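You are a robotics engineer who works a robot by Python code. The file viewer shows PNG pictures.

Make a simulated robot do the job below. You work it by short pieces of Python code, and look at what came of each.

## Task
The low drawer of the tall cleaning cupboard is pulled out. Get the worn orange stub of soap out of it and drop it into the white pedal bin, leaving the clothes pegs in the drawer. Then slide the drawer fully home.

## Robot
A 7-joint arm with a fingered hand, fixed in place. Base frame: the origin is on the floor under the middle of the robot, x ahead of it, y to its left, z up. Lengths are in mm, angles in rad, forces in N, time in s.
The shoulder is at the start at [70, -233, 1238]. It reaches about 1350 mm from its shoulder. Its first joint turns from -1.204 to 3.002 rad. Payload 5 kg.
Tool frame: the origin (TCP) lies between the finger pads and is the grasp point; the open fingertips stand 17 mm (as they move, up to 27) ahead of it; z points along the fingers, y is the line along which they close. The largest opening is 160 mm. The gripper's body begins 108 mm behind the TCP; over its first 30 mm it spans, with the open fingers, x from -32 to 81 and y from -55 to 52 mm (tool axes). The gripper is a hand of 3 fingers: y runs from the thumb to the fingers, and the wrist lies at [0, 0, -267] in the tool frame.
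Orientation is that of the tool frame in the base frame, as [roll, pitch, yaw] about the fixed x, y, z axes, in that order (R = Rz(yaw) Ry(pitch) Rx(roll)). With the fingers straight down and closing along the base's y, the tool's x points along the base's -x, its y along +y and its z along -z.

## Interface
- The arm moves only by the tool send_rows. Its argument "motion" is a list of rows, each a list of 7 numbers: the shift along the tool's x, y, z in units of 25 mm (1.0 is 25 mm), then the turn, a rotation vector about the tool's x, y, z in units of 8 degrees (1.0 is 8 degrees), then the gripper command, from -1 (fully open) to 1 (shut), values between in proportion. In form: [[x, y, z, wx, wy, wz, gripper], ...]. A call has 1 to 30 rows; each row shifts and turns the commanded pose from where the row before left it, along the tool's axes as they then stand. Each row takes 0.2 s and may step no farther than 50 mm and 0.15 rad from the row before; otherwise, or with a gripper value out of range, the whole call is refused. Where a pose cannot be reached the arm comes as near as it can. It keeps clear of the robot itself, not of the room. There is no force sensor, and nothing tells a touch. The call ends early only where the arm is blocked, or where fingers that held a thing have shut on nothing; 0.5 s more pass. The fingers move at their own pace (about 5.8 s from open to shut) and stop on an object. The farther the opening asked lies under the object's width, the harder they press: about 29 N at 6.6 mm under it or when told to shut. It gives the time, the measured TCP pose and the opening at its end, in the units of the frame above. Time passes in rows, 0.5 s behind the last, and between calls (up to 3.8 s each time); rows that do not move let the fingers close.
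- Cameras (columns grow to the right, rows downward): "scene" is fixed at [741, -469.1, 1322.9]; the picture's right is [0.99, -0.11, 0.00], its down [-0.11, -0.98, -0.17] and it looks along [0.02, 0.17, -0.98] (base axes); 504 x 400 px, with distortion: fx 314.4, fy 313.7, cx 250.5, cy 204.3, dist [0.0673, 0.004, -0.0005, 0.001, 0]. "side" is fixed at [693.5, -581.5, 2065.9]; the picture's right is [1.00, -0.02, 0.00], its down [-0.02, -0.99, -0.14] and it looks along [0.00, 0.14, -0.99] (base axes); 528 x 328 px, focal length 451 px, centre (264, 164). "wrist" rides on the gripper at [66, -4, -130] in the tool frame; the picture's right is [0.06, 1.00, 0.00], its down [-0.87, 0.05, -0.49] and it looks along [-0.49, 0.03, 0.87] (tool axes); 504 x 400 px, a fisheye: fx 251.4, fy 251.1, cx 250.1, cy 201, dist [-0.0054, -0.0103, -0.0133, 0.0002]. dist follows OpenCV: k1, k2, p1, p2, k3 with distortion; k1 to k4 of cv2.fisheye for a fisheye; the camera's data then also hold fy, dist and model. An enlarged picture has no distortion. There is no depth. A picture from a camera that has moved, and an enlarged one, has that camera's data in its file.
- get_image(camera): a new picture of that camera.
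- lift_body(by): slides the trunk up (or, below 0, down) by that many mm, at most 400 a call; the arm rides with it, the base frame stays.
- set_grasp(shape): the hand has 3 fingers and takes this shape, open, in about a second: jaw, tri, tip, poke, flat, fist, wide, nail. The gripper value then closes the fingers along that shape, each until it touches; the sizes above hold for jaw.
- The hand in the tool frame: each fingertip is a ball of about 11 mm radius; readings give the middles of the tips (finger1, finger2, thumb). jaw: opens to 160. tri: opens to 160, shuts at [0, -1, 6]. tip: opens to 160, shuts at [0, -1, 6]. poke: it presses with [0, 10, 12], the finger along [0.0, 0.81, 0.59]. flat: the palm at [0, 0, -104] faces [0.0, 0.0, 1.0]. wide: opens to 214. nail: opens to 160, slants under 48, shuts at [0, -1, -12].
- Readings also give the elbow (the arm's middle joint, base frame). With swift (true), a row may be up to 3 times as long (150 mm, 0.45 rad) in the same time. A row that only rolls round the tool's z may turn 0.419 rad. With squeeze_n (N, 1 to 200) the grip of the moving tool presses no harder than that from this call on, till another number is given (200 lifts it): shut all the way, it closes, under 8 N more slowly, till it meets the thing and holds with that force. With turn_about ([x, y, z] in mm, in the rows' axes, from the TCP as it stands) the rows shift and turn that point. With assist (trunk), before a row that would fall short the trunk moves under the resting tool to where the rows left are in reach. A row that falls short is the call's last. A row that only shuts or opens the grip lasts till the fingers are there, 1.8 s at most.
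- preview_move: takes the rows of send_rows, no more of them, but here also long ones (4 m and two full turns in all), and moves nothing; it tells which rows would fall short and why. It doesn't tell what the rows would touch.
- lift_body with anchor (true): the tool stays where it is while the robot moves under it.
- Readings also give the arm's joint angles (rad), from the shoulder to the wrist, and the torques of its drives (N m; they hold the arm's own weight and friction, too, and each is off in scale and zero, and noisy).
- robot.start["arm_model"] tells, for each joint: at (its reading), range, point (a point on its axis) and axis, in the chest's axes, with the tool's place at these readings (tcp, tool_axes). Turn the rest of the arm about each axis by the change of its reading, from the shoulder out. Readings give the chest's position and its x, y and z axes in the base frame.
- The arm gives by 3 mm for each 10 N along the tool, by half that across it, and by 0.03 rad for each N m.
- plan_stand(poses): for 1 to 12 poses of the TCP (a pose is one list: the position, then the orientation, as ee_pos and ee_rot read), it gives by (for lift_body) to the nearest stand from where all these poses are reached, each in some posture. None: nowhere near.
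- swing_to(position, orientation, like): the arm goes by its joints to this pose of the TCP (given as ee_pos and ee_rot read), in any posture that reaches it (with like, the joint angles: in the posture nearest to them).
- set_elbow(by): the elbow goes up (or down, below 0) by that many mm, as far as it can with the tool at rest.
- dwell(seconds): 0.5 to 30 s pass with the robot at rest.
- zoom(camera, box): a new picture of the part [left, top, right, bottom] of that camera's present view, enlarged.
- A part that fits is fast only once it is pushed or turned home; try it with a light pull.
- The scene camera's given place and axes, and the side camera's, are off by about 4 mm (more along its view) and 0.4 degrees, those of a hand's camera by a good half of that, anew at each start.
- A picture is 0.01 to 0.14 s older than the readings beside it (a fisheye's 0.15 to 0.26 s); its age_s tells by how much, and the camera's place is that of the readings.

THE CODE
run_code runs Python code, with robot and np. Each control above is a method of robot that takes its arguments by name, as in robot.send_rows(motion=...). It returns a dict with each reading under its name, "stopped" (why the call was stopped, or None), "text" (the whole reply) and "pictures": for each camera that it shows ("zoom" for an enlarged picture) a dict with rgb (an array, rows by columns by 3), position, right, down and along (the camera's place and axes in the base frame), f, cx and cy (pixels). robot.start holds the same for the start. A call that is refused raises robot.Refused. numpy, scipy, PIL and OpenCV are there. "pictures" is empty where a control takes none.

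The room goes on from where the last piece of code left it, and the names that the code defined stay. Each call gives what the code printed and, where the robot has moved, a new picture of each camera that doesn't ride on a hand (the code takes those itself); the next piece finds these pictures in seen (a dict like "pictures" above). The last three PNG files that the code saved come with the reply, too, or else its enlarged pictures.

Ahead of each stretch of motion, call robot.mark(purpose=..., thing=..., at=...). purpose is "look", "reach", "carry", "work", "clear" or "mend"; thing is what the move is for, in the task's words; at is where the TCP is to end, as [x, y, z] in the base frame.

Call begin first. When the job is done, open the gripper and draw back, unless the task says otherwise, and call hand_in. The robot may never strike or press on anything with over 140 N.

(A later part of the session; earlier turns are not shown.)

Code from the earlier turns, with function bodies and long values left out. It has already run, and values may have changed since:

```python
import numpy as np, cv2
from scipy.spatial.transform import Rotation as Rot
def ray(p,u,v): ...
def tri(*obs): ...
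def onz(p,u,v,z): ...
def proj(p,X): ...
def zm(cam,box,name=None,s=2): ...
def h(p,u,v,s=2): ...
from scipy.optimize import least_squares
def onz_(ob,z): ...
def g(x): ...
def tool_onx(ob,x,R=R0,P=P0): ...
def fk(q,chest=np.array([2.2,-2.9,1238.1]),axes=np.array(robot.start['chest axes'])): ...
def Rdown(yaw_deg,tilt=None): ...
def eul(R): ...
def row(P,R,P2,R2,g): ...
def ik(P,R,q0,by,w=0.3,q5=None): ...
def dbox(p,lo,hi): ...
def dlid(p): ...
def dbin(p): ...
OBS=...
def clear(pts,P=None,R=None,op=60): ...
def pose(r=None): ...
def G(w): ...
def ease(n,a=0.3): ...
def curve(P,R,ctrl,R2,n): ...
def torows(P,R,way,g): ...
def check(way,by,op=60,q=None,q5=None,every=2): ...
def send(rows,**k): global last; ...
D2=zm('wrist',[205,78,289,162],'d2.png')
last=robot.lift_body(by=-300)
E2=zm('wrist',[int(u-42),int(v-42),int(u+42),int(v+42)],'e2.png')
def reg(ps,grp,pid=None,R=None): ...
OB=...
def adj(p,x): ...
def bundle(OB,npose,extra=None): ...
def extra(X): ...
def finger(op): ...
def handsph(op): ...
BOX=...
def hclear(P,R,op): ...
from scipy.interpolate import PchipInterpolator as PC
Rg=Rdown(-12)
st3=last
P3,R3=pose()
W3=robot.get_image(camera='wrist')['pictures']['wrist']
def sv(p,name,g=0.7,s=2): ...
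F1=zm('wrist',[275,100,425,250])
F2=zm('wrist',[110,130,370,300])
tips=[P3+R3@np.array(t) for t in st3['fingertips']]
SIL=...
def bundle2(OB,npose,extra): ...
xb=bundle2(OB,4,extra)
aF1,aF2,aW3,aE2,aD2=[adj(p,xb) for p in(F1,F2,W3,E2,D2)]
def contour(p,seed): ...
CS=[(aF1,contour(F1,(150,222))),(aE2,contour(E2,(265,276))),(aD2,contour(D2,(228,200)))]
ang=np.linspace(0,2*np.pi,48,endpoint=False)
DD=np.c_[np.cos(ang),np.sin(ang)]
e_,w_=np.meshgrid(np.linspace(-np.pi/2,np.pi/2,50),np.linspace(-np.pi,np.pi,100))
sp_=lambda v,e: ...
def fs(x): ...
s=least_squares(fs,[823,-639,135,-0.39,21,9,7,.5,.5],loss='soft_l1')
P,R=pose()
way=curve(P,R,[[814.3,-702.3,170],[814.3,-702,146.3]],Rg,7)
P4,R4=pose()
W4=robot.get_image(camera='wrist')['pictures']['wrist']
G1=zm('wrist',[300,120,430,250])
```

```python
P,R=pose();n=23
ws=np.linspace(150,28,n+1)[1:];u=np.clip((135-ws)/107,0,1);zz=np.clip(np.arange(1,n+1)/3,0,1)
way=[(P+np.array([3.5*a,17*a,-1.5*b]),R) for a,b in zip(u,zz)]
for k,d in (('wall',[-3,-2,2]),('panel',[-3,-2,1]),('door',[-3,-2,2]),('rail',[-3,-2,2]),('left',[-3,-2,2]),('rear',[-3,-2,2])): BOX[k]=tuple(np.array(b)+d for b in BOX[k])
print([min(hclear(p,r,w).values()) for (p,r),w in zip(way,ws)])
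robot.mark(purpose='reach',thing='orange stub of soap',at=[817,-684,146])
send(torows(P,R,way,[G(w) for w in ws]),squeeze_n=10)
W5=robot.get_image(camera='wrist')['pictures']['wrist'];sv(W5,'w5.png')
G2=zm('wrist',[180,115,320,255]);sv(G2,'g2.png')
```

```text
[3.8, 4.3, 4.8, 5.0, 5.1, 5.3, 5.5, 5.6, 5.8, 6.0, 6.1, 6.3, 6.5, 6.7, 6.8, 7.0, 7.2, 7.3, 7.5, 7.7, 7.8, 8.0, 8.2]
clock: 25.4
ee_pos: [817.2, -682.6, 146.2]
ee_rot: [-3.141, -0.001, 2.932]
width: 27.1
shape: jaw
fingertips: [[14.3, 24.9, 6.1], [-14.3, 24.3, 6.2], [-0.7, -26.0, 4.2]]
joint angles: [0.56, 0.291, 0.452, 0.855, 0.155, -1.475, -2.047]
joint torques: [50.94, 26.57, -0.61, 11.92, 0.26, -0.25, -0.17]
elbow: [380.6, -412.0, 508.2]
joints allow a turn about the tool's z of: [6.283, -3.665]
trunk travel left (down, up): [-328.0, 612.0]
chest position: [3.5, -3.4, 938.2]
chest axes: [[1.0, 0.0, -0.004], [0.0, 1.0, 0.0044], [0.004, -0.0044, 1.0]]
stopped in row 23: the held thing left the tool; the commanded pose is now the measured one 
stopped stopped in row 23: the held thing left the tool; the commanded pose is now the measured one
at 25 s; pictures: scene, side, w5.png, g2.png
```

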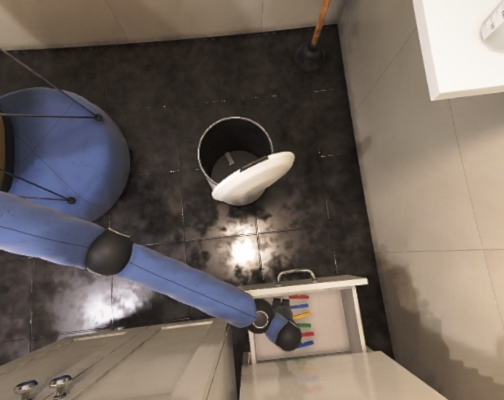

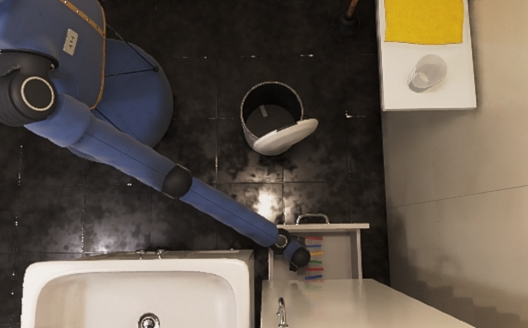

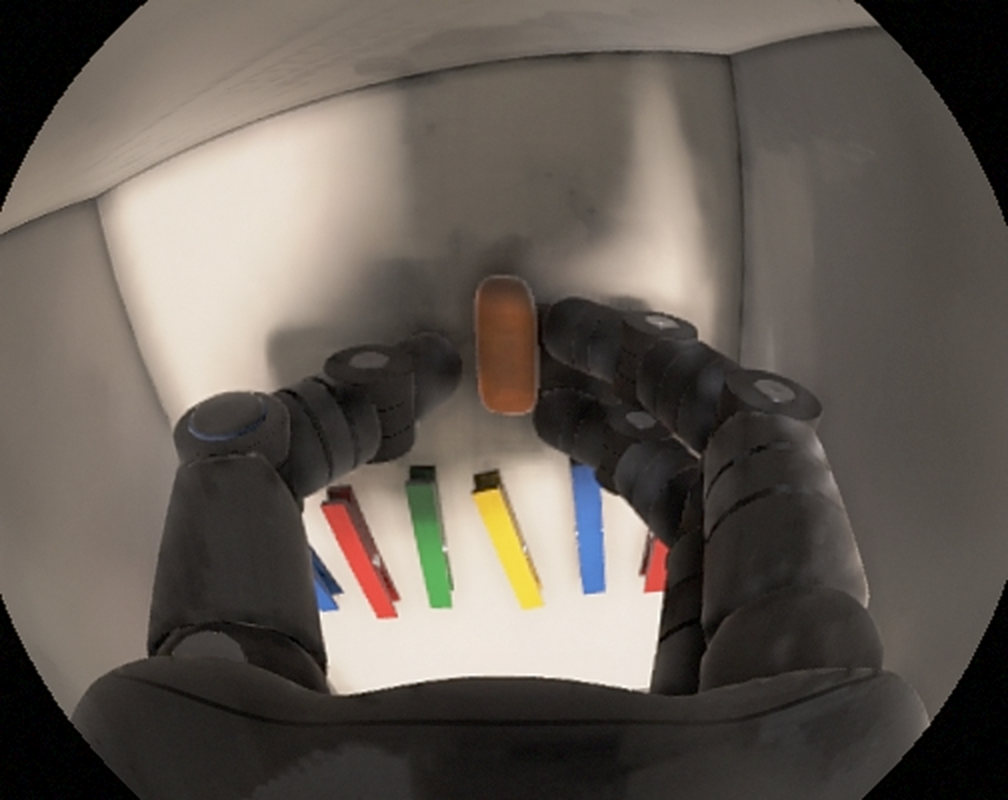

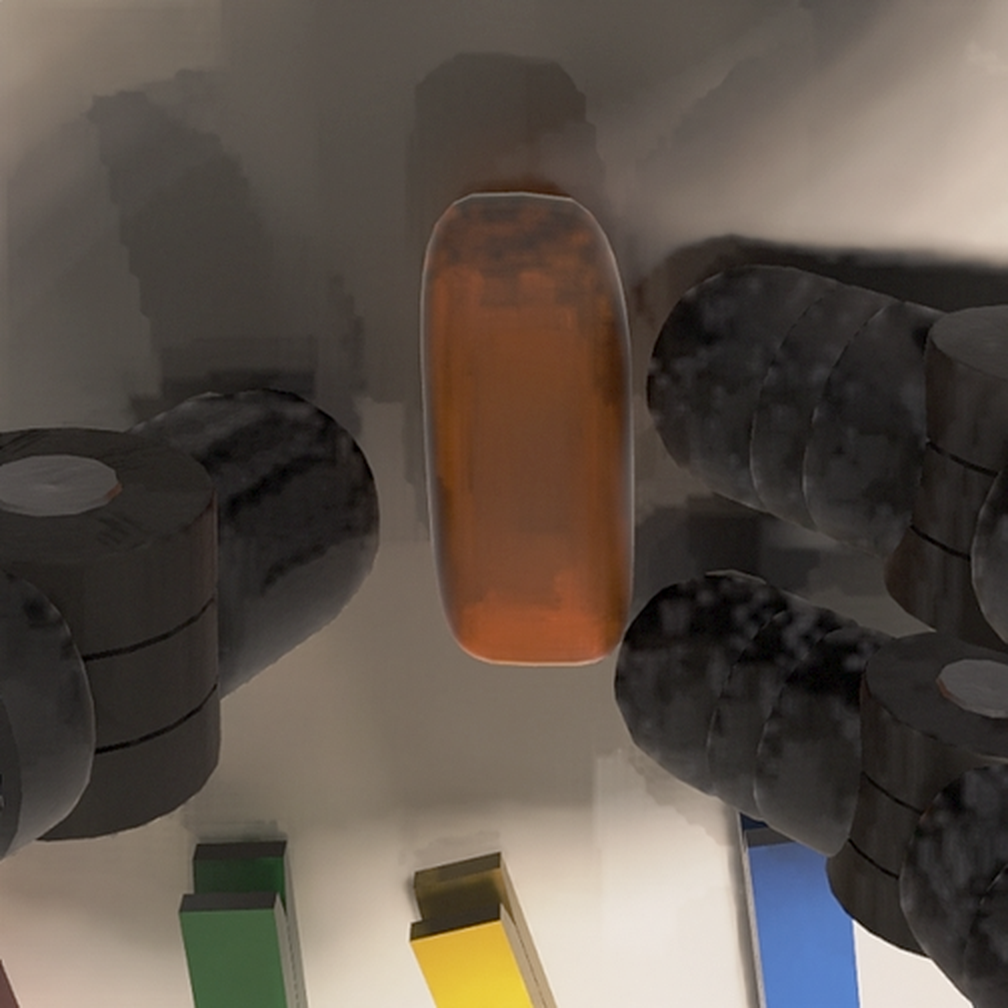

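```python
P5,R5=pose()
xb2=np.r_[xb[:42],np.zeros(60)]
reg([W4,G1],2,4,R4);reg([W5,G2],2,5,R5)
aG1,aG2=adj(G1,xb2),adj(G2,xb2)
for z in (133,135,137):
    print(z,[(R5.T@(onz(*h(aG2,*q),z)-P5)).round(1) for q in((515,192),(540,665),(424,420),(633,420))])
hp=lambda L:(np.array(L,float)+.5)/2-.5
CS=[(aF1,contour(F1,(150,222))),(aD2,contour(D2,(228,200))),(aG1,hp([(295,298),(270,305),(222,356),(175,445),(135,540),(121,595),(130,638),(150,660),(200,679),(240,683),(272,669),(305,622),(350,540),(395,445),(409,385),(400,350),(370,321),(330,303)]))]
s=least_squares(fs,[821,-641,135,-0.39,21,9,7,.5,.5],loss='soft_l1');print(s.x.round(2).tolist(),np.abs(s.fun).mean())
```

```text
133 [array([26.8, -0.9, 13.2]), array([-20.5,   4.7,  13.2]), array([ 5.1, -7.9, 13.2]), array([ 6.4, 11.3, 13.2])]
135 [array([27.4, -1. , 11.2]), array([-19.3,   4.5,  11.2]), array([ 6. , -7.9, 11.2]), array([ 7.2, 11.2, 11.2])]
137 [array([27.9, -1. ,  9.2]), array([-18.1,   4.5,   9.2]), array([ 6.8, -7.9,  9.2]), array([ 8. , 10.9,  9.2])]
[821.42, -640.68, 134.31, -0.39, 22.03, 9.2, 11.1, 0.67, 0.53] 1.3606687959866024
at 25 s; pictures: none, as the robot has not moved
```

```python
robot.mark(purpose='reach',thing='orange stub of soap',at=[814,-682,146])
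send([[0.08,0,0.015,0,0,0,G(27)],[0.06,0,0.015,0,0,0,G(23)],[0,0,0,0,0,0,1],[0,0,0,0,0,0,1]],squeeze_n=10)
G3=zm('wrist',[180,115,320,255]);sv(G3,'g3.png')
```

```text
clock: 26.8
ee_pos: [814.5, -682.8, 145.3]
ee_rot: [-3.141, -0.001, 2.932]
width: 18.2
shape: jaw
fingertips: [[15.2, 18.3, 4.7], [-15.3, 18.0, 6.1], [0.0, -18.6, 3.6]]
joint angles: [0.553, 0.29, 0.454, 0.866, 0.154, -1.478, -2.047]
joint torques: [53.04, 26.4, -0.45, 12.23, 0.13, -0.28, -0.17]
elbow: [379.7, -412.2, 501.6]
joints allow a turn about the tool's z of: [6.283, -3.665]
trunk travel left (down, up): [-328.0, 612.0]
chest position: [3.6, -3.5, 938.1]
chest axes: [[1.0, 0.0, -0.0042], [0.0, 1.0, 0.0046], [0.0042, -0.0046, 1.0]] 
stopped None
at 27 s; pictures: scene, side, g3.png
```

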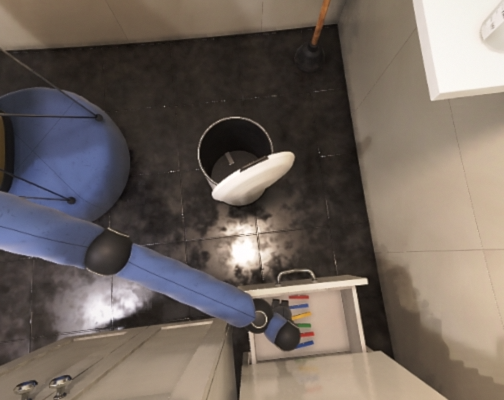

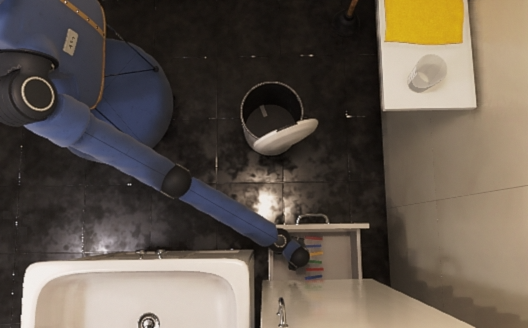

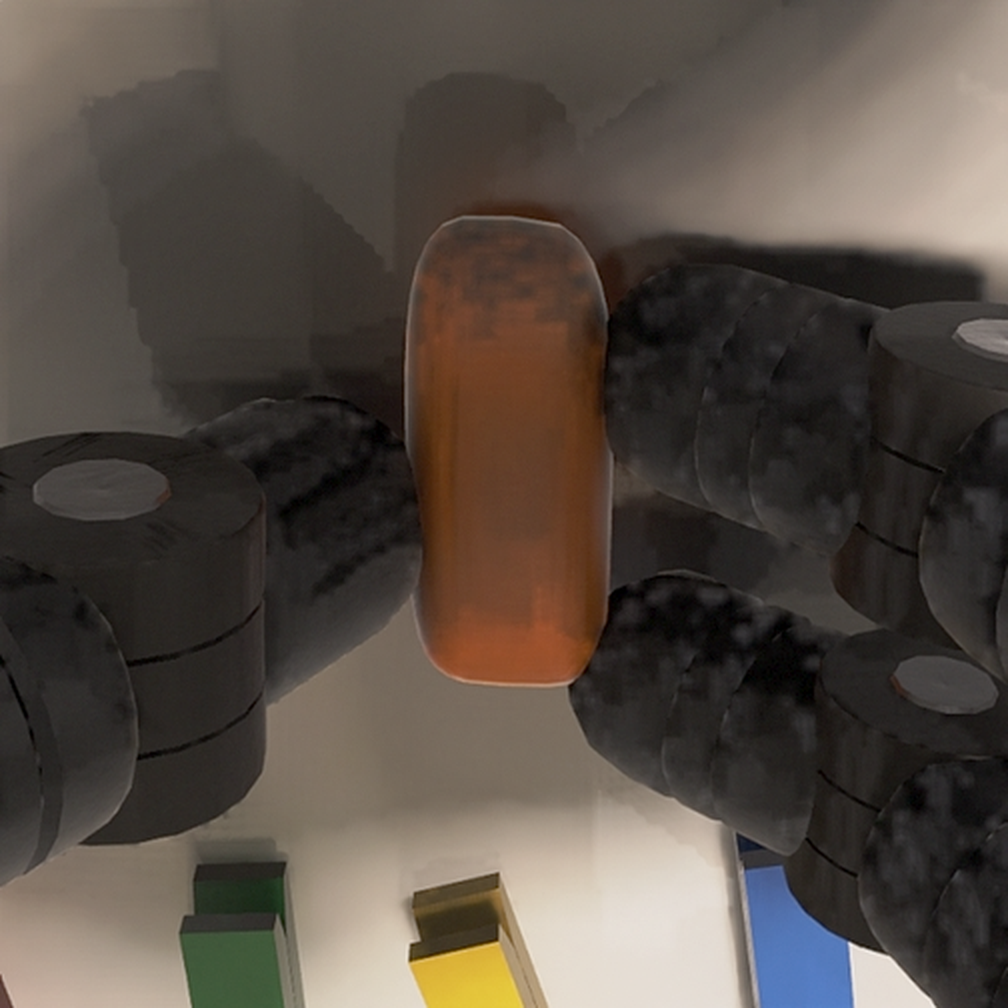

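```python
P,R=pose()
way=curve(P,R,[[816,-682,200],[816,-679,275]],R,11)
print(min(min(hclear(p,r,18).values()) for p,r in way))
robot.mark(purpose='carry',thing='orange stub of soap',at=[816,-679,275])
send(torows(P,R,way,1))
W6=robot.get_image(camera='wrist')['pictures']['wrist'];sv(W6,'w6.png')
G4=zm('wrist',[180,115,320,255]);sv(G4,'g4.png')
```

```text
6.7
clock: 29.3
ee_pos: [816.7, -680.0, 274.7]
ee_rot: [-3.141, 0.001, 2.932]
width: 17.2
shape: jaw
fingertips: [[14.6, 16.9, 6.4], [-15.3, 18.0, 6.1], [0.0, -18.6, 3.6]]
joint angles: [0.532, 0.3, 0.422, 1.14, 0.134, -1.738, -2.005]
joint torques: [53.75, 27.29, 0.39, 12.67, 0.06, -0.34, -0.21]
elbow: [367.7, -413.9, 496.8]
joints allow a turn about the tool's z of: [6.109, -2.269]
trunk travel left (down, up): [-328.0, 612.0]
chest position: [3.6, -3.5, 938.1]
chest axes: [[1.0, 0.0, -0.0041], [0.0, 1.0, 0.0046], [0.0041, -0.0046, 1.0]] 
stopped None
at 29 s; pictures: scene, side, w6.png, g4.png
```

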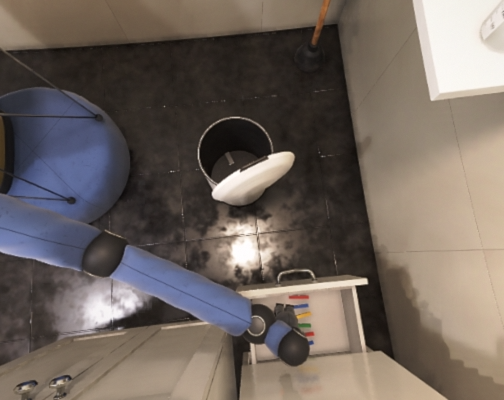

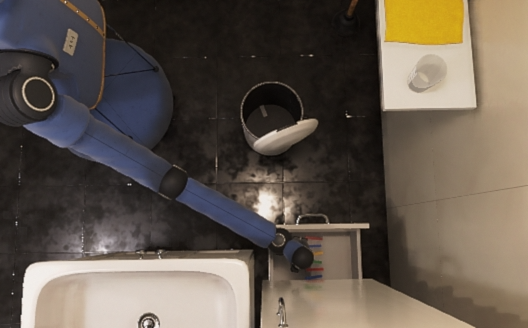

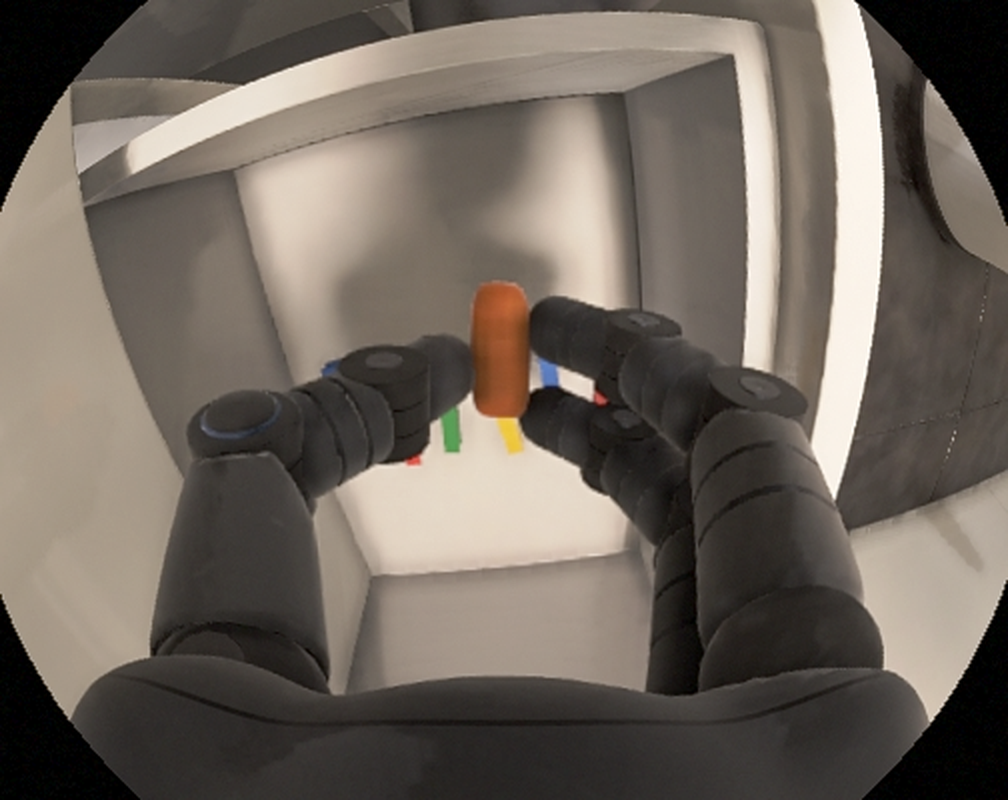

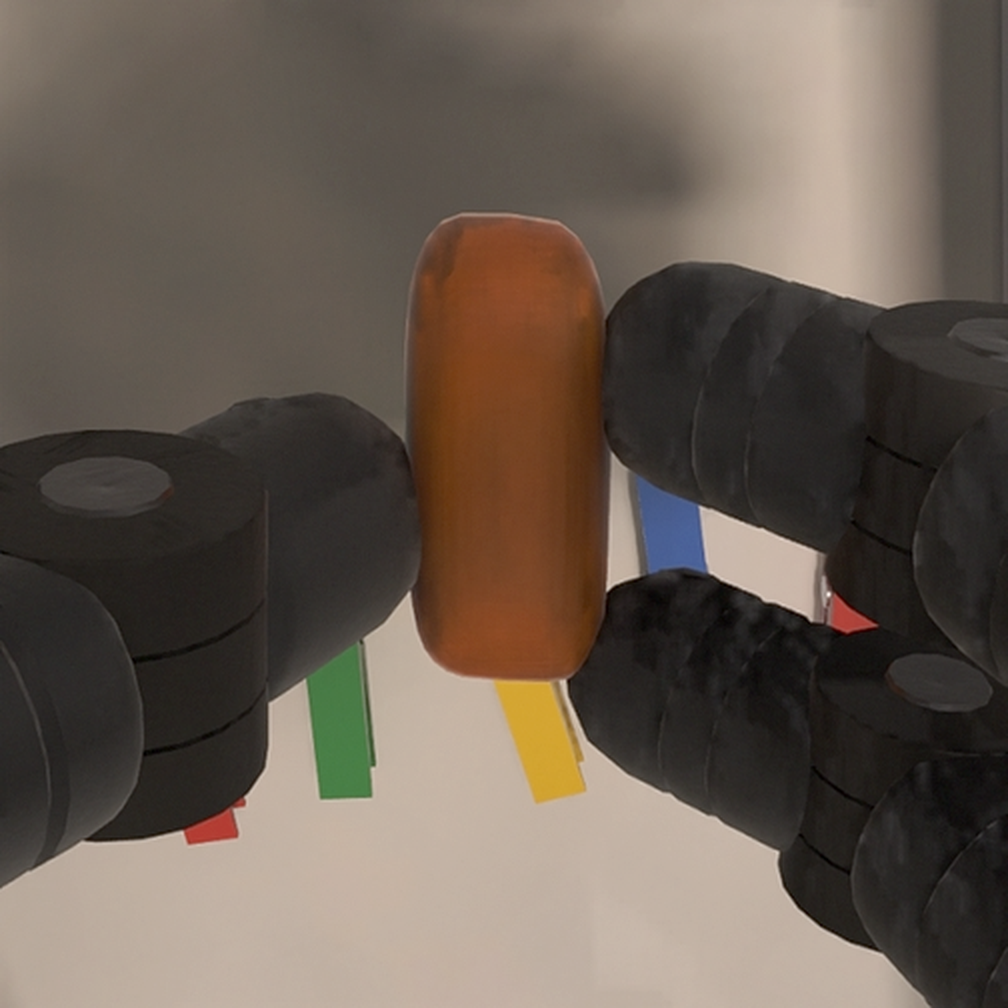

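```python
from scipy.interpolate import CubicSpline
def spline(P,R,wps,n,a=0.25):
    pts=np.array([P]+[w[0] for w in wps],float);rv=np.array([np.zeros(3)]+[Rot.from_matrix(w[1]@R.T).as_rotvec() for w in wps])
    t=np.r_[0,np.cumsum(np.linalg.norm(np.diff(pts,axis=0),axis=1))];cs=CubicSpline(t,pts,bc_type='natural');cr=PC(t,rv)
    tt=np.linspace(0,t[-1],800);L=np.r_[0,np.cumsum(np.linalg.norm(np.diff(cs(tt),axis=0),axis=1))]
    u=np.interp(ease(n,a)*L[-1],L,tt)
    return [(cs(x),Rot.from_rotvec(cr(x)).as_matrix()@R) for x in u]
def lim(rows): print('max step',max(np.linalg.norm(r[:3])*25 for r in rows),'max turn',max(np.radians(np.linalg.norm(r[3:6])*8) for r in rows))
P,R=pose()
wps=[([813,-671,325],Rdown(-12,[0,-1,0])),([765,-590,368],Rdown(-12,[0,-8,0])),([640,-430,392],Rdown(-8,[0,-22,0])),([578,-290,402],Rdown(-2,[0,-30,0])),([620,-165,402],Rdown(5,[0,-28,0])),([690,-122,388],Rdown(8,[0,-23,0])),([720,-115,355],Rdown(8,[0,-20,0]))]
way=spline(P,R,wps,28)
qb=check(way,-300,20,every=1)
rows=torows(P,R,way,1);lim(rows)
print(robot.preview_move(motion=rows)['text'])
```

```text
0 [ 817. -680.  279.] [ 0.54  0.3   0.42  1.12  0.13 -1.73 -2.01] 0.0 [ 372. -415.  500.] {'vanity': 39, 'cupb': 34, 'lid': 182, 'bin': 291, 'front': 39}
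1 [ 817. -679.  290.] [ 0.54  0.3   0.42  1.14  0.13 -1.75 -2.01] 0.0 [ 372. -415.  500.] {'vanity': 39, 'cupb': 34, 'lid': 182, 'bin': 292, 'front': 46}
2 [ 816. -676.  308.] [ 0.54  0.3   0.42  1.18  0.13 -1.78 -2.01] 0.0 [ 371. -415.  499.] {'vanity': 40, 'cupb': 37, 'lid': 183, 'bin': 294, 'front': 55}
3 [ 812. -668.  330.] [ 0.52  0.29  0.42  1.25  0.14 -1.82 -2.  ] 0.0 [ 367. -411.  495.] {'vanity': 43, 'cupb': 45, 'lid': 181, 'bin': 294, 'front': 51}
4 [ 801. -649.  348.] [ 0.49  0.27  0.43  1.35  0.15 -1.86 -2.  ] 0.0 [ 353. -398.  481.] {'vanity': 52, 'cupb': 65, 'lid': 176, 'bin': 289, 'front': 44}
5 [ 786. -623.  360.] [ 0.44  0.23  0.44  1.47  0.16 -1.88 -2.  ] 0.0 [ 334. -377.  463.] {'vanity': 61, 'cupb': 91, 'lid': 167, 'bin': 280, 'front': 41}
6 [ 768. -595.  367.] [ 0.39  0.19  0.45  1.58  0.17 -1.9  -2.  ] 0.0 [ 312. -355.  445.] {'vanity': 69, 'cupb': 119, 'lid': 159, 'bin': 273, 'front': 46}
7 [ 749. -567.  373.] [ 0.34  0.15  0.45  1.68  0.18 -1.9  -2.  ] 0.0 [ 289. -333.  430.] {'vanity': 73, 'cupb': 146, 'lid': 151, 'bin': 258, 'front': 53}
8 [ 728. -540.  378.] [ 0.3   0.11  0.45  1.78  0.18 -1.9  -2.  ] 0.0 [ 265. -309.  416.] {'vanity': 80, 'cupb': 173, 'lid': 146, 'bin': 234, 'front': 58}
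9 [ 707. -513.  382.] [ 0.25  0.06  0.45  1.87  0.19 -1.89 -2.01] 0.0 [ 239. -284.  404.] {'vanity': 96, 'cupb': 200, 'lid': 136, 'bin': 212, 'front': 69}
10 [ 685. -487.  386.] [ 0.2   0.01  0.45  1.96  0.19 -1.88 -2.03] 0.0 [ 212. -257.  395.] {'vanity': 115, 'cupb': 227, 'lid': 109, 'bin': 193, 'front': 86}
11 [ 664. -461.  389.] [ 0.15 -0.03  0.45  2.04  0.19 -1.86 -2.04] 0.0 [ 185. -230.  388.] {'vanity': 141, 'cupb': 256, 'lid': 86, 'bin': 176, 'front': 108}
12 [ 643. -434.  392.] [ 0.09 -0.08  0.44  2.12  0.19 -1.83 -2.06] 0.0 [ 157. -203.  383.] {'vanity': 167, 'cupb': 287, 'lid': 62, 'bin': 162, 'front': 134}
13 [ 623. -406.  394.] [ 0.04 -0.13  0.42  2.19  0.19 -1.8  -2.06] 0.0 [ 128. -177.  381.] {'vanity': 195, 'cupb': 319, 'lid': 49, 'bin': 143, 'front': 164}
14 [ 606. -377.  397.] [-0.02 -0.17  0.39  2.25  0.18 -1.75 -2.07] 0.0 [  96. -151.  382.] {'vanity': 224, 'cupb': 352, 'lid': 51, 'bin': 124, 'front': 195}
15 [ 591. -346.  399.] [-0.08 -0.2   0.34  2.3   0.17 -1.7  -2.05] 0.0 [  63. -133.  385.] {'vanity': 255, 'cupb': 386, 'lid': 58, 'bin': 105, 'front': 227}
16 [ 581. -313.  401.] [-0.14 -0.19  0.26  2.34  0.14 -1.66 -1.98] 0.0 [  29. -134.  386.] {'vanity': 288, 'cupb': 420, 'lid': 60, 'bin': 87, 'front': 259}
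17 [ 577. -279.  402.] [-0.19 -0.13  0.15  2.36  0.09 -1.63 -1.84] 0.0 [   2. -168.  384.] {'vanity': 322, 'cupb': 453, 'lid': 68, 'bin': 68, 'front': 290}
18 [ 580. -245.  402.] [-0.2  -0.02  0.03  2.36  0.04 -1.63 -1.65] 0.0 [  -6. -222.  381.] {'vanity': 356, 'cupb': 485, 'lid': 79, 'bin': 50, 'front': 320}
19 [ 589. -212.  402.] [-0.17  0.07 -0.08  2.34 -0.01 -1.65 -1.49] 0.0 [  10. -269.  380.] {'vanity': 335, 'cupb': 514, 'lid': 80, 'bin': 37, 'front': 346}
20 [ 606. -182.  402.] [-0.12  0.12 -0.17  2.3  -0.04 -1.67 -1.39] 0.0 [  41. -294.  380.] {'vanity': 310, 'cupb': 540, 'lid': 78, 'bin': 23, 'front': 367}
21 [ 629. -157.  402.] [-0.05  0.13 -0.23  2.25 -0.06 -1.7  -1.35] 0.0 [  76. -296.  379.] {'vanity': 309, 'cupb': 560, 'lid': 81, 'bin': 20, 'front': 385}
22 [ 655. -138.  401.] [ 0.01  0.1  -0.25  2.19 -0.07 -1.74 -1.36] 0.0 [ 113. -282.  380.] {'vanity': 322, 'cupb': 576, 'lid': 86, 'bin': 30, 'front': 397}
23 [ 680. -126.  394.] [ 0.06  0.08 -0.26  2.12 -0.07 -1.76 -1.37] 0.0 [ 143. -268.  382.] {'vanity': 337, 'cupb': 587, 'lid': 88, 'bin': 44, 'front': 405}
24 [ 699. -119.  380.] [ 0.1   0.06 -0.26  2.06 -0.07 -1.76 -1.38] 0.0 [ 161. -259.  384.] {'vanity': 345, 'cupb': 593, 'lid': 87, 'bin': 54, 'front': 407}
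25 [ 711. -117.  367.] [ 0.11  0.05 -0.25  2.01 -0.07 -1.75 -1.38] 0.0 [ 170. -253.  385.] {'vanity': 351, 'cupb': 596, 'lid': 85, 'bin': 49, 'front': 405}
26 [ 718. -115.  358.] [ 0.12  0.05 -0.25  1.98 -0.07 -1.75 -1.39] 0.0 [ 175. -249.  386.] {'vanity': 355, 'cupb': 597, 'lid': 83, 'bin': 45, 'front': 404}
27 [ 720. -115.  355.] [ 0.13  0.04 -0.25  1.97 -0.07 -1.74 -1.39] 0.0 [ 177. -248.  386.] {'vanity': 356, 'cupb': 598, 'lid': 82, 'bin': 43, 'front': 403}
max step 34.23814563323354 max turn 0.04572249412038338
every row is in reach
fingertips at the last pose, as now bent (base frame): [[706.0, -100.0, 344.0], [733.0, -95.0, 354.0], [723.0, -133.0, 353.0]]
at 29 s; pictures: scene, side
```

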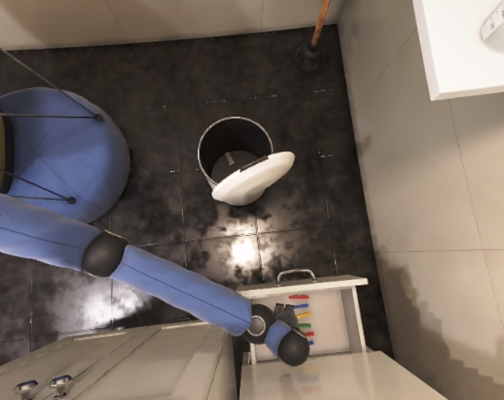

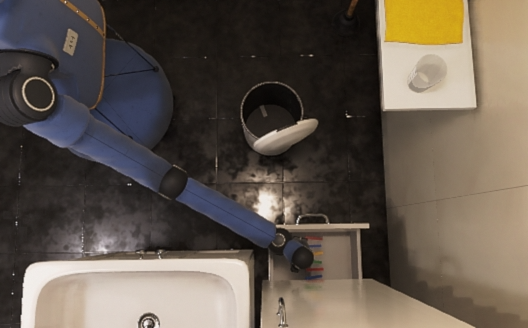

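```python
def Rrad(p,yaw,tilt,bias=-3):
    a=np.arctan2(p[1]+233,p[0]-70)+np.radians(bias);return (p,Rdown(yaw,tilt*np.array([np.sin(a),-np.cos(a),0])))
wps=[Rrad([813,-671,325],-12,1),Rrad([765,-590,370],-11,8),Rrad([640,-430,400],-7,20),Rrad([578,-290,412],-2,25),Rrad([620,-165,412],3,24),Rrad([690,-122,393],5,21),Rrad([720,-115,355],6,19)]
way=spline(P,R,wps,28)
qb=check(way,-300,20,every=2)
def minclear(way,op):
    q=np.array(last['joint angles']);m={}
    for p,r in way:
        q,e,pts=ik(p,r,q,-300)
        for k,v in clear(pts,p,r,op).items(): m[k]=min(m.get(k,1e9),v)
    return m
mc=minclear(way,20);print(mc)
rows=torows(P,R,way,1);lim(rows)
pv=robot.preview_move(motion=rows)['text'];print(pv)
if pv.startswith('every row') and min(mc.values())>=25:
    robot.mark(purpose='carry',thing='orange stub of soap',at=[720,-115,355])
    send(rows)
    W7=robot.get_image(camera='wrist')['pictures']['wrist'];sv(W7,'w7.png')
```

```text
0 [ 817. -680.  279.] [ 0.54  0.3   0.42  1.12  0.13 -1.73 -2.01] 0.0 [ 372. -415.  500.] {'vanity': 39, 'cupb': 34, 'lid': 182, 'bin': 291, 'front': 39}
2 [ 816. -676.  308.] [ 0.53  0.3   0.42  1.18  0.14 -1.78 -2.  ] 0.0 [ 371. -415.  499.] {'vanity': 40, 'cupb': 37, 'lid': 182, 'bin': 294, 'front': 55}
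4 [ 801. -648.  349.] [ 0.48  0.28  0.4   1.36  0.15 -1.86 -1.99] 0.0 [ 349. -402.  480.] {'vanity': 56, 'cupb': 66, 'lid': 176, 'bin': 291, 'front': 45}
6 [ 768. -594.  369.] [ 0.37  0.23  0.37  1.59  0.17 -1.89 -1.96] 0.0 [ 299. -373.  444.] {'vanity': 77, 'cupb': 122, 'lid': 158, 'bin': 280, 'front': 47}
8 [ 728. -539.  382.] [ 0.26  0.18  0.33  1.79  0.18 -1.89 -1.92] 0.0 [ 244. -347.  416.] {'vanity': 89, 'cupb': 179, 'lid': 139, 'bin': 229, 'front': 64}
10 [ 685. -486.  392.] [ 0.14  0.15  0.29  1.98  0.18 -1.88 -1.88] 0.0 [ 183. -326.  395.] {'vanity': 122, 'cupb': 234, 'lid': 100, 'bin': 187, 'front': 93}
12 [ 642. -433.  400.] [ 0.03  0.12  0.23  2.13  0.18 -1.85 -1.83] 0.0 [ 123. -308.  383.] {'vanity': 175, 'cupb': 294, 'lid': 54, 'bin': 156, 'front': 141}
14 [ 605. -375.  406.] [-0.07  0.09  0.16  2.25  0.18 -1.81 -1.77] 0.0 [  68. -291.  379.] {'vanity': 232, 'cupb': 358, 'lid': 45, 'bin': 125, 'front': 201}
16 [ 581. -311.  411.] [-0.14  0.1   0.05  2.33  0.15 -1.77 -1.67] 0.0 [  29. -289.  380.] {'vanity': 294, 'cupb': 425, 'lid': 58, 'bin': 89, 'front': 265}
18 [ 581. -242.  413.] [-0.13  0.12 -0.08  2.35  0.1  -1.78 -1.54] 0.0 [  34. -296.  380.] {'vanity': 308, 'cupb': 488, 'lid': 76, 'bin': 56, 'front': 326}
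20 [ 608. -179.  413.] [-0.07  0.09 -0.17  2.29  0.07 -1.79 -1.49] 0.0 [  70. -276.  377.] {'vanity': 328, 'cupb': 541, 'lid': 75, 'bin': 34, 'front': 372}
22 [ 658. -136.  407.] [ 0.04  0.06 -0.22  2.18  0.06 -1.81 -1.47] 0.0 [ 128. -256.  379.] {'vanity': 349, 'cupb': 575, 'lid': 84, 'bin': 38, 'front': 398}
24 [ 701. -119.  382.] [ 0.1   0.03 -0.23  2.05  0.05 -1.79 -1.48] 0.0 [ 165. -239.  384.] {'vanity': 366, 'cupb': 591, 'lid': 84, 'bin': 55, 'front': 405}
26 [ 718. -115.  358.] [ 0.12  0.02 -0.22  1.98  0.05 -1.76 -1.5 ] 0.0 [ 175. -233.  386.] {'vanity': 367, 'cupb': 595, 'lid': 81, 'bin': 49, 'front': 401}
27 [ 720. -115.  355.] [ 0.12  0.01 -0.22  1.97  0.05 -1.75 -1.5 ] 0.0 [ 176. -233.  386.] {'vanity': 367, 'cupb': 595, 'lid': 80, 'bin': 47, 'front': 401}
{'vanity': 39, 'cupb': 34, 'lid': 41, 'bin': 31, 'front': 39}
max step 34.524762693416335 max turn 0.042512762284347055
every row is in reach
fingertips at the last pose, as now bent (base frame): [[706.0, -99.0, 346.0], [734.0, -95.0, 356.0], [723.0, -132.0, 352.0]]
clock: 35.5
ee_pos: [719.5, -115.4, 356.2]
ee_rot: [3.131, 0.329, -3.042]
width: 14.7
shape: jaw
fingertips: [[14.6, 16.9, 6.4], [-15.3, 18.0, 6.1], [0.0, -18.6, 3.6]]
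joint angles: [0.129, 0.026, -0.241, 1.972, 0.086, -1.765, -1.51]
joint torques: [31.44, -2.93, 1.17, 11.96, 0.16, 0.34, -0.17]
elbow: [177.6, -238.8, 383.0]
joints allow a turn about the tool's z of: [5.061, -1.571]
trunk travel left (down, up): [-328.0, 612.0]
chest position: [1.6, -2.6, 937.2]
chest axes: [[1.0, 0.0, -0.0028], [0.0, 1.0, 0.0022], [0.0028, -0.0022, 1.0]] 
stopped None
at 36 s; pictures: scene, side, w7.png
```

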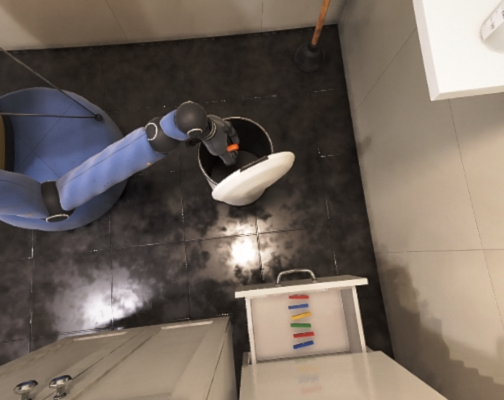

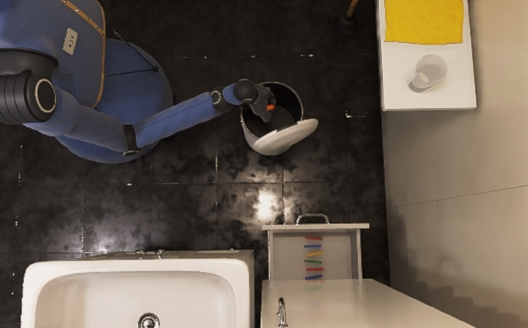

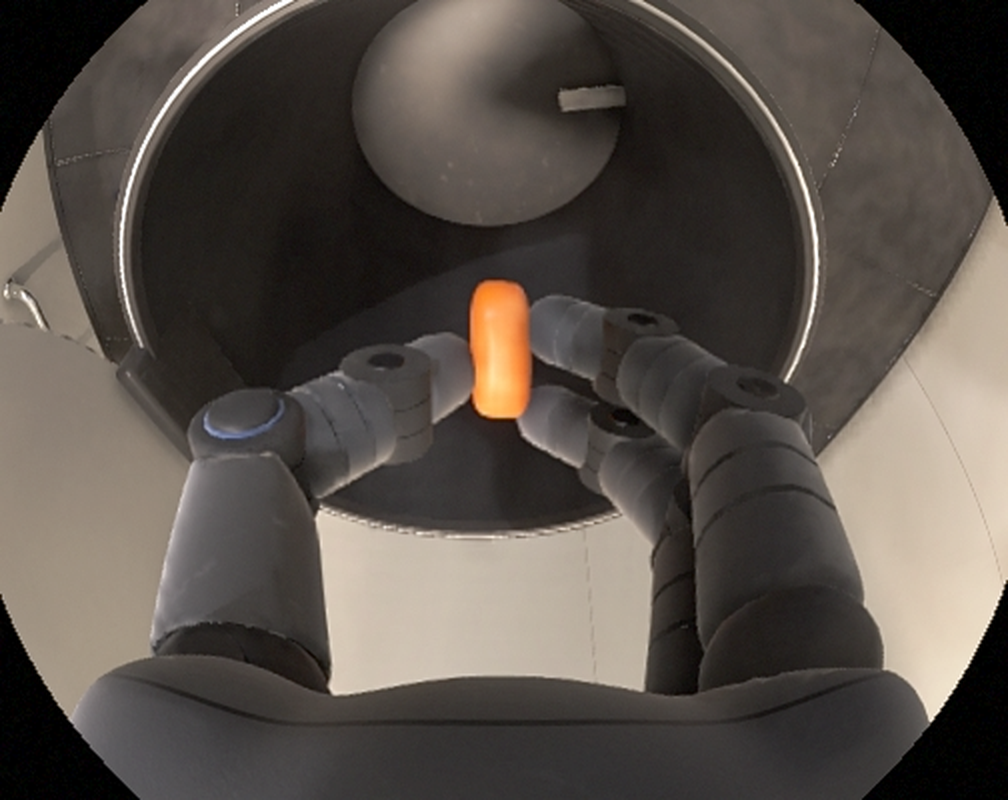

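```python
robot.mark(purpose='clear',thing='orange stub of soap',at=[720,-115,355])
send([[0,0,0,0,0,0,G(42)]])
W8=robot.get_image(camera='wrist')['pictures']['wrist'];sv(W8,'w8.png')
H1=zm('scene',[185,105,305,215],'h1.png')
H2=zm('scene',[225,255,385,382],'h2.png')
```

```text
clock: 36.9
ee_pos: [719.4, -115.5, 356.3]
ee_rot: [3.131, 0.329, -3.042]
width: 42.1
shape: jaw
fingertips: [[14.6, 30.8, 6.7], [-15.2, 31.6, 7.7], [0.8, -33.3, 5.5]]
joint angles: [0.129, 0.026, -0.241, 1.972, 0.086, -1.765, -1.51]
joint torques: [32.02, -3.7, 1.27, 11.59, 0.14, 0.22, -0.15]
elbow: [177.6, -238.5, 384.0]
joints allow a turn about the tool's z of: [5.061, -1.571]
trunk travel left (down, up): [-328.0, 612.0]
chest position: [1.6, -2.6, 937.2]
chest axes: [[1.0, 0.0, -0.0028], [0.0, 1.0, 0.0022], [0.0028, -0.0022, 1.0]] 
stopped None
at 37 s; pictures: scene, side, w8.png, h1.png, h2.png
```

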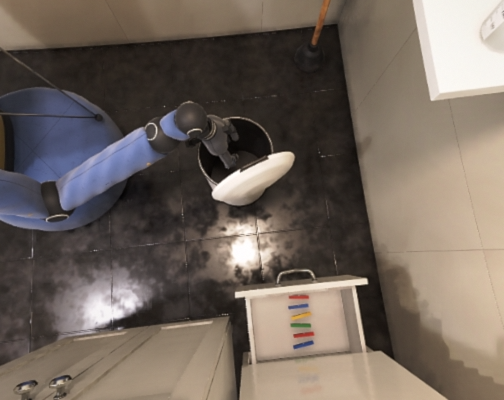

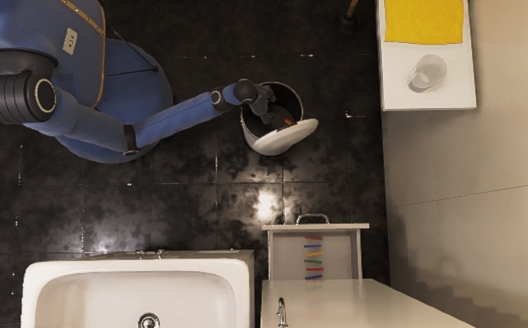

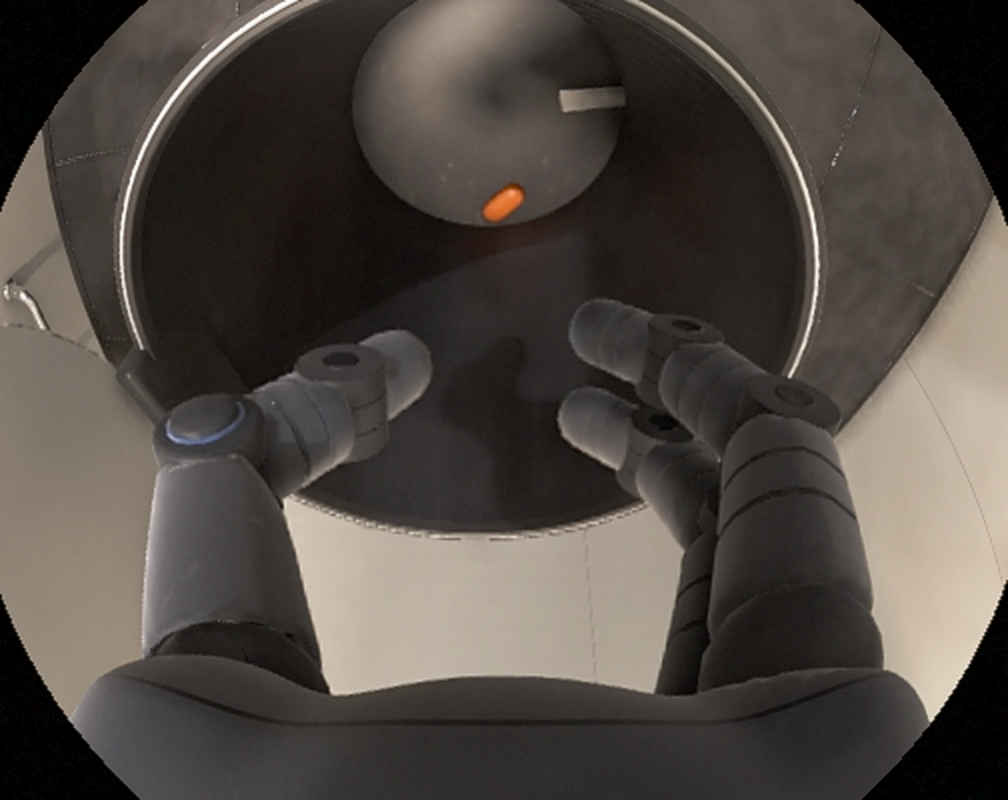

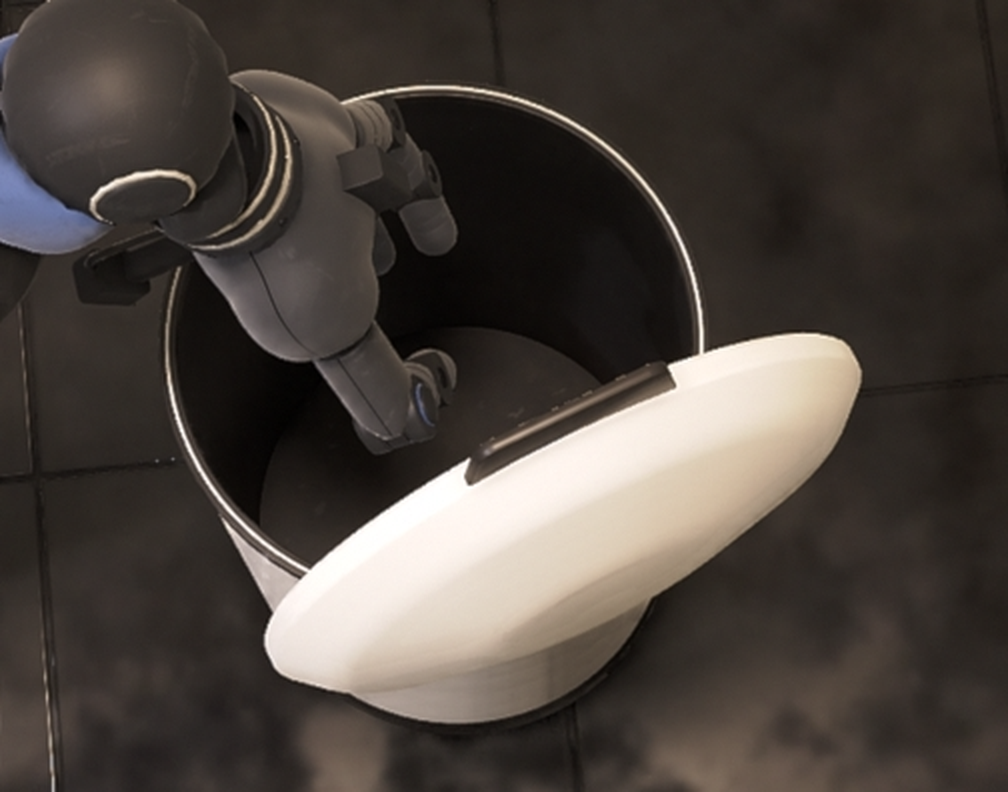

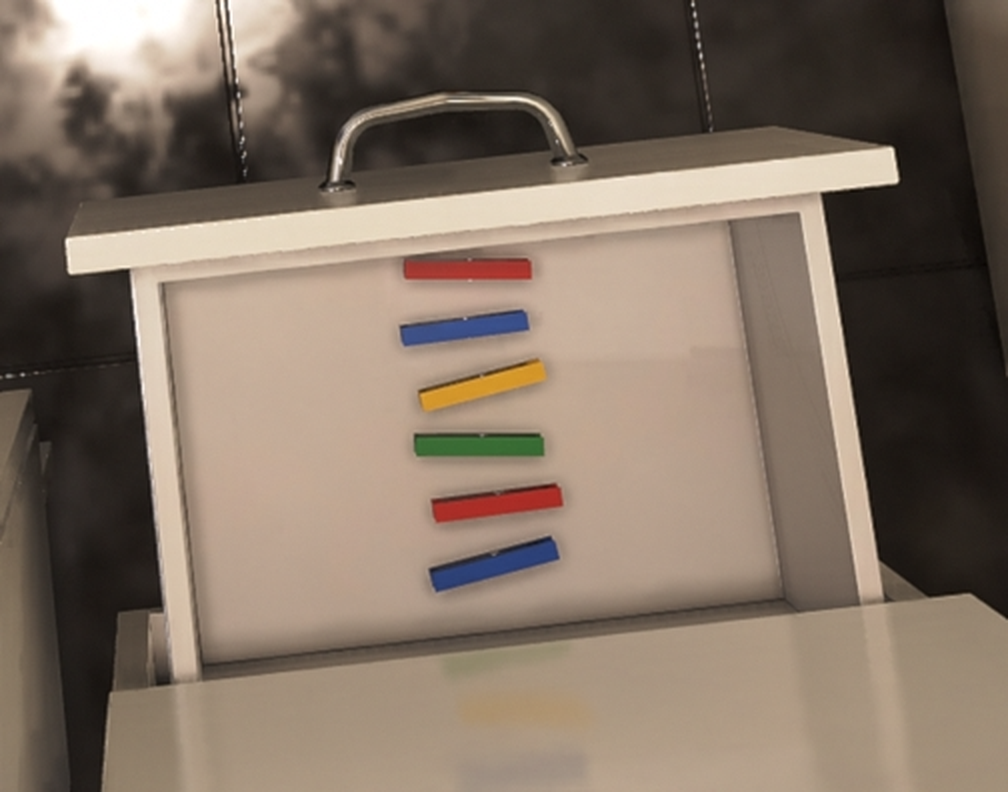

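```python
def Raz(yaw,tilt,az):
    a=np.radians(az);return Rdown(yaw,tilt*np.array([np.sin(a),-np.cos(a),0]))
Rp=Raz(-79,27,-75)
ext=sorted([(round(float(-(Rp@v)[1]+r),1),v.round().tolist()) for v,r in handsph(42)],reverse=True);print(ext[:6])
print([(round(float(-(Rp@np.array(t))[1]+r),1),round(float((Rp@np.array(t))[2]),1)) for t,r in zip(last['fingertips'],(10.7,10.7,11.6))])
OBS['handle']=lambda p:dbox(p,[818,-570,198],[965,-522,215]);OBS['knobs']=lambda p:dbox(p,[295,-670,660],[400,-625,710])
P,R=pose()
wps=[Rrad([688,-121,395],5,21),Rrad([618,-163,412],2,24),Rrad([572,-290,408],-12,25),([635,-425,380],Raz(-38,25,-38)),([765,-487,315],Raz(-66,26,-62)),([850,-505,272],Raz(-77,27,-73)),([868,-528,265],Rp)]
way=spline(P,R,wps,25)
qp=check(way,-300,42,every=2);print(minclear(way,42))
rows=torows(P,R,way,G(42));lim(rows)
push=[(np.array([868,y,265.]),Rp) for y in np.linspace(-570,-760,5)]
check(push,-300,42,q=qp,every=1)
for q5 in (-0.3,0,0.4):
    check([way[-5],way[-1],push[-1]],-300,42,q=qp,q5=q5,every=1)
print(robot.preview_move(motion=torows(P,R,way+push,G(42)))['text'])
```

```text
[(21.2, [0.0, -32.0, 6.0]), (20.7, [-15.0, 32.0, 6.0]), (19.4, [0.0, -33.0, 1.0]), (18.5, [-15.0, 33.0, 1.0]), (17.5, [0.0, -34.0, -4.0]), (16.3, [-15.0, 34.0, -4.0])]
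[(-5.3, -11.6), (21.1, 1.0), (19.9, -6.3)]
0 [ 717. -116.  360.] [ 0.12  0.02 -0.23  1.98  0.09 -1.76 -1.52] 0.0 [ 176. -237.  386.] {'vanity': 367, 'cupb': 592, 'lid': 78, 'bin': 49, 'front': 398, 'handle': 397, 'knobs': 362}
2 [ 697. -119.  387.] [ 0.1   0.04 -0.24  2.06  0.09 -1.8  -1.5 ] 0.0 [ 165. -245.  384.] {'vanity': 360, 'cupb': 589, 'lid': 83, 'bin': 46, 'front': 403, 'handle': 409, 'knobs': 360}
4 [ 649. -139.  410.] [ 0.03  0.08 -0.24  2.2   0.1  -1.81 -1.47] 0.0 [ 121. -268.  379.] {'vanity': 337, 'cupb': 570, 'lid': 83, 'bin': 34, 'front': 395, 'handle': 417, 'knobs': 360}
6 [ 598. -187.  412.] [-0.08  0.11 -0.18  2.31  0.12 -1.79 -1.47] 0.0 [  60. -289.  379.] {'vanity': 315, 'cupb': 532, 'lid': 78, 'bin': 36, 'front': 362, 'handle': 404, 'knobs': 367}
8 [ 574. -252.  411.] [-0.15  0.14 -0.08  2.36  0.16 -1.77 -1.47] 0.0 [  23. -306.  383.] {'vanity': 298, 'cupb': 480, 'lid': 84, 'bin': 57, 'front': 309, 'handle': 375, 'knobs': 339}
10 [ 577. -322.  405.] [-0.16  0.17  0.01  2.33  0.21 -1.76 -1.42] 0.0 [  21. -325.  386.] {'vanity': 279, 'cupb': 420, 'lid': 58, 'bin': 88, 'front': 249, 'handle': 335, 'knobs': 299}
12 [ 604. -385.  393.] [-0.11  0.27  0.02  2.24  0.23 -1.76 -1.22] 0.0 [  48. -381.  396.] {'vanity': 223, 'cupb': 361, 'lid': 36, 'bin': 122, 'front': 185, 'handle': 285, 'knobs': 265}
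14 [ 647. -437.  374.] [-0.03  0.36 -0.02  2.1   0.27 -1.75 -1.01] 0.0 [  92. -429.  412.] {'vanity': 175, 'cupb': 306, 'lid': 46, 'bin': 133, 'front': 123, 'handle': 216, 'knobs': 236}
16 [ 702. -472.  348.] [ 0.08  0.43 -0.11  1.92  0.32 -1.73 -0.8 ] 0.0 [ 148. -462.  431.] {'vanity': 142, 'cupb': 271, 'lid': 53, 'bin': 151, 'front': 73, 'handle': 149, 'knobs': 219}
18 [ 763. -487.  316.] [ 0.21  0.45 -0.22  1.72  0.38 -1.7  -0.62] 0.0 [ 212. -470.  448.] {'vanity': 135, 'cupb': 260, 'lid': 27, 'bin': 123, 'front': 52, 'handle': 93, 'knobs': 197}
20 [ 821. -491.  286.] [ 0.34  0.43 -0.31  1.51  0.42 -1.66 -0.51] 0.0 [ 276. -457.  465.] {'vanity': 148, 'cupb': 261, 'lid': 15, 'bin': 114, 'front': 51, 'handle': 55, 'knobs': 181}
22 [ 858. -514.  269.] [ 0.42  0.4  -0.31  1.35  0.43 -1.61 -0.48] 0.0 [ 315. -443.  477.] {'vanity': 162, 'cupb': 242, 'lid': 28, 'bin': 139, 'front': 30, 'handle': 30, 'knobs': 182}
24 [ 868. -528.  265.] [ 0.44  0.4  -0.29  1.3   0.42 -1.59 -0.48] 0.0 [ 325. -439.  481.] {'vanity': 165, 'cupb': 228, 'lid': 40, 'bin': 146, 'front': 16, 'handle': 23, 'knobs': 182}
{'vanity': 134, 'cupb': 228, 'lid': 14, 'bin': 32, 'front': 16, 'handle': 23, 'knobs': 181}
max step 35.14282538477973 max turn 0.11408961844940367
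0 [ 868. -570.  265.] [ 0.44  0.4  -0.22  1.27  0.39 -1.55 -0.52] 0.0 [ 323. -445.  483.] {'vanity': 160, 'cupb': 186, 'lid': 71, 'bin': 176, 'front': -11, 'handle': 22, 'knobs': 177}
1 [ 868. -618.  265.] [ 0.44  0.41 -0.15  1.23  0.36 -1.51 -0.56] 0.0 [ 324. -451.  487.] {'vanity': 153, 'cupb': 140, 'lid': 106, 'bin': 211, 'front': -5, 'handle': 36, 'knobs': 171}
2 [ 868. -665.  265.] [ 0.45  0.42 -0.07  1.18  0.32 -1.47 -0.59] 0.0 [ 329. -459.  493.] {'vanity': 119, 'cupb': 94, 'lid': 139, 'bin': 245, 'front': 20, 'handle': 76, 'knobs': 163}
3 [ 868. -712.  265.] [ 0.47  0.43 -0.01  1.12  0.27 -1.42 -0.63] 0.0 [ 336. -467.  501.] {'vanity': 83, 'cupb': 52, 'lid': 171, 'bin': 277, 'front': 40, 'handle': 117, 'knobs': 153}
4 [ 868. -760.  265.] [ 0.5   0.45  0.05  1.04  0.23 -1.37 -0.65] 0.0 [ 346. -478.  514.] {'vanity': 48, 'cupb': 13, 'lid': 199, 'bin': 307, 'front': 62, 'handle': 138, 'knobs': 140}
0 [ 821. -491.  286.] [ 0.32  0.39 -0.14  1.52 -0.3  -1.66  0.05] 0.0 [ 271. -443.  457.] {'vanity': 161, 'cupb': 261, 'lid': 46, 'bin': 114, 'front': 51, 'handle': 55, 'knobs': 195}
1 [ 868. -528.  265.] [ 0.44  0.41 -0.19  1.31 -0.3  -1.59  0.14] 0.0 [ 322. -452.  486.] {'vanity': 153, 'cupb': 228, 'lid': 84, 'bin': 159, 'front': 16, 'handle': 23, 'knobs': 171}
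2 [ 868. -760.  265.] [ 0.5   0.54 -0.02  1.04 -0.3  -1.36 -0.1 ] 0.0 [ 336. -522.  535.] {'vanity': 2, 'cupb': 13, 'lid': 246, 'bin': 357, 'front': 62, 'handle': 138, 'knobs': 96}
0 [ 821. -491.  286.] [ 0.32  0.41 -0.2   1.52  0.   -1.66 -0.18] 0.0 [ 268. -450.  459.] {'vanity': 154, 'cupb': 261, 'lid': 37, 'bin': 114, 'front': 51, 'handle': 55, 'knobs': 190}
1 [ 868. -528.  265.] [ 0.43  0.41 -0.23  1.32  0.   -1.59 -0.12] 0.0 [ 319. -448.  482.] {'vanity': 156, 'cupb': 228, 'lid': 67, 'bin': 159, 'front': 16, 'handle': 23, 'knobs': 176}
2 [ 868. -760.  265.] [ 0.49  0.49  0.02  1.05 -0.   -1.37 -0.41] 0.0 [ 338. -497.  520.] {'vanity': 27, 'cupb': 13, 'lid': 221, 'bin': 329, 'front': 62, 'handle': 138, 'knobs': 122}
0 [ 821. -491.  286.] [ 0.34  0.43 -0.3   1.51  0.4  -1.66 -0.49] 0.0 [ 275. -457.  464.] {'vanity': 148, 'cupb': 261, 'lid': 16, 'bin': 114, 'front': 51, 'handle': 55, 'knobs': 182}
1 [ 868. -528.  265.] [ 0.44  0.4  -0.29  1.3   0.4  -1.59 -0.46] 0.0 [ 324. -440.  481.] {'vanity': 165, 'cupb': 228, 'lid': 42, 'bin': 148, 'front': 16, 'handle': 23, 'knobs': 182}
2 [ 868. -760.  265.] [ 0.52  0.42  0.07  1.03  0.4  -1.35 -0.83] 0.0 [ 356. -463.  512.] {'vanity': 63, 'cupb': 13, 'lid': 183, 'bin': 292, 'front': 62, 'handle': 138, 'knobs': 152}
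every row is in reach
fingertips at the last pose, as now bent (base frame): [[899.0, -742.0, 255.0], [904.0, -769.0, 268.0], [838.0, -767.0, 261.0]]
at 37 s; pictures: scene, side
```

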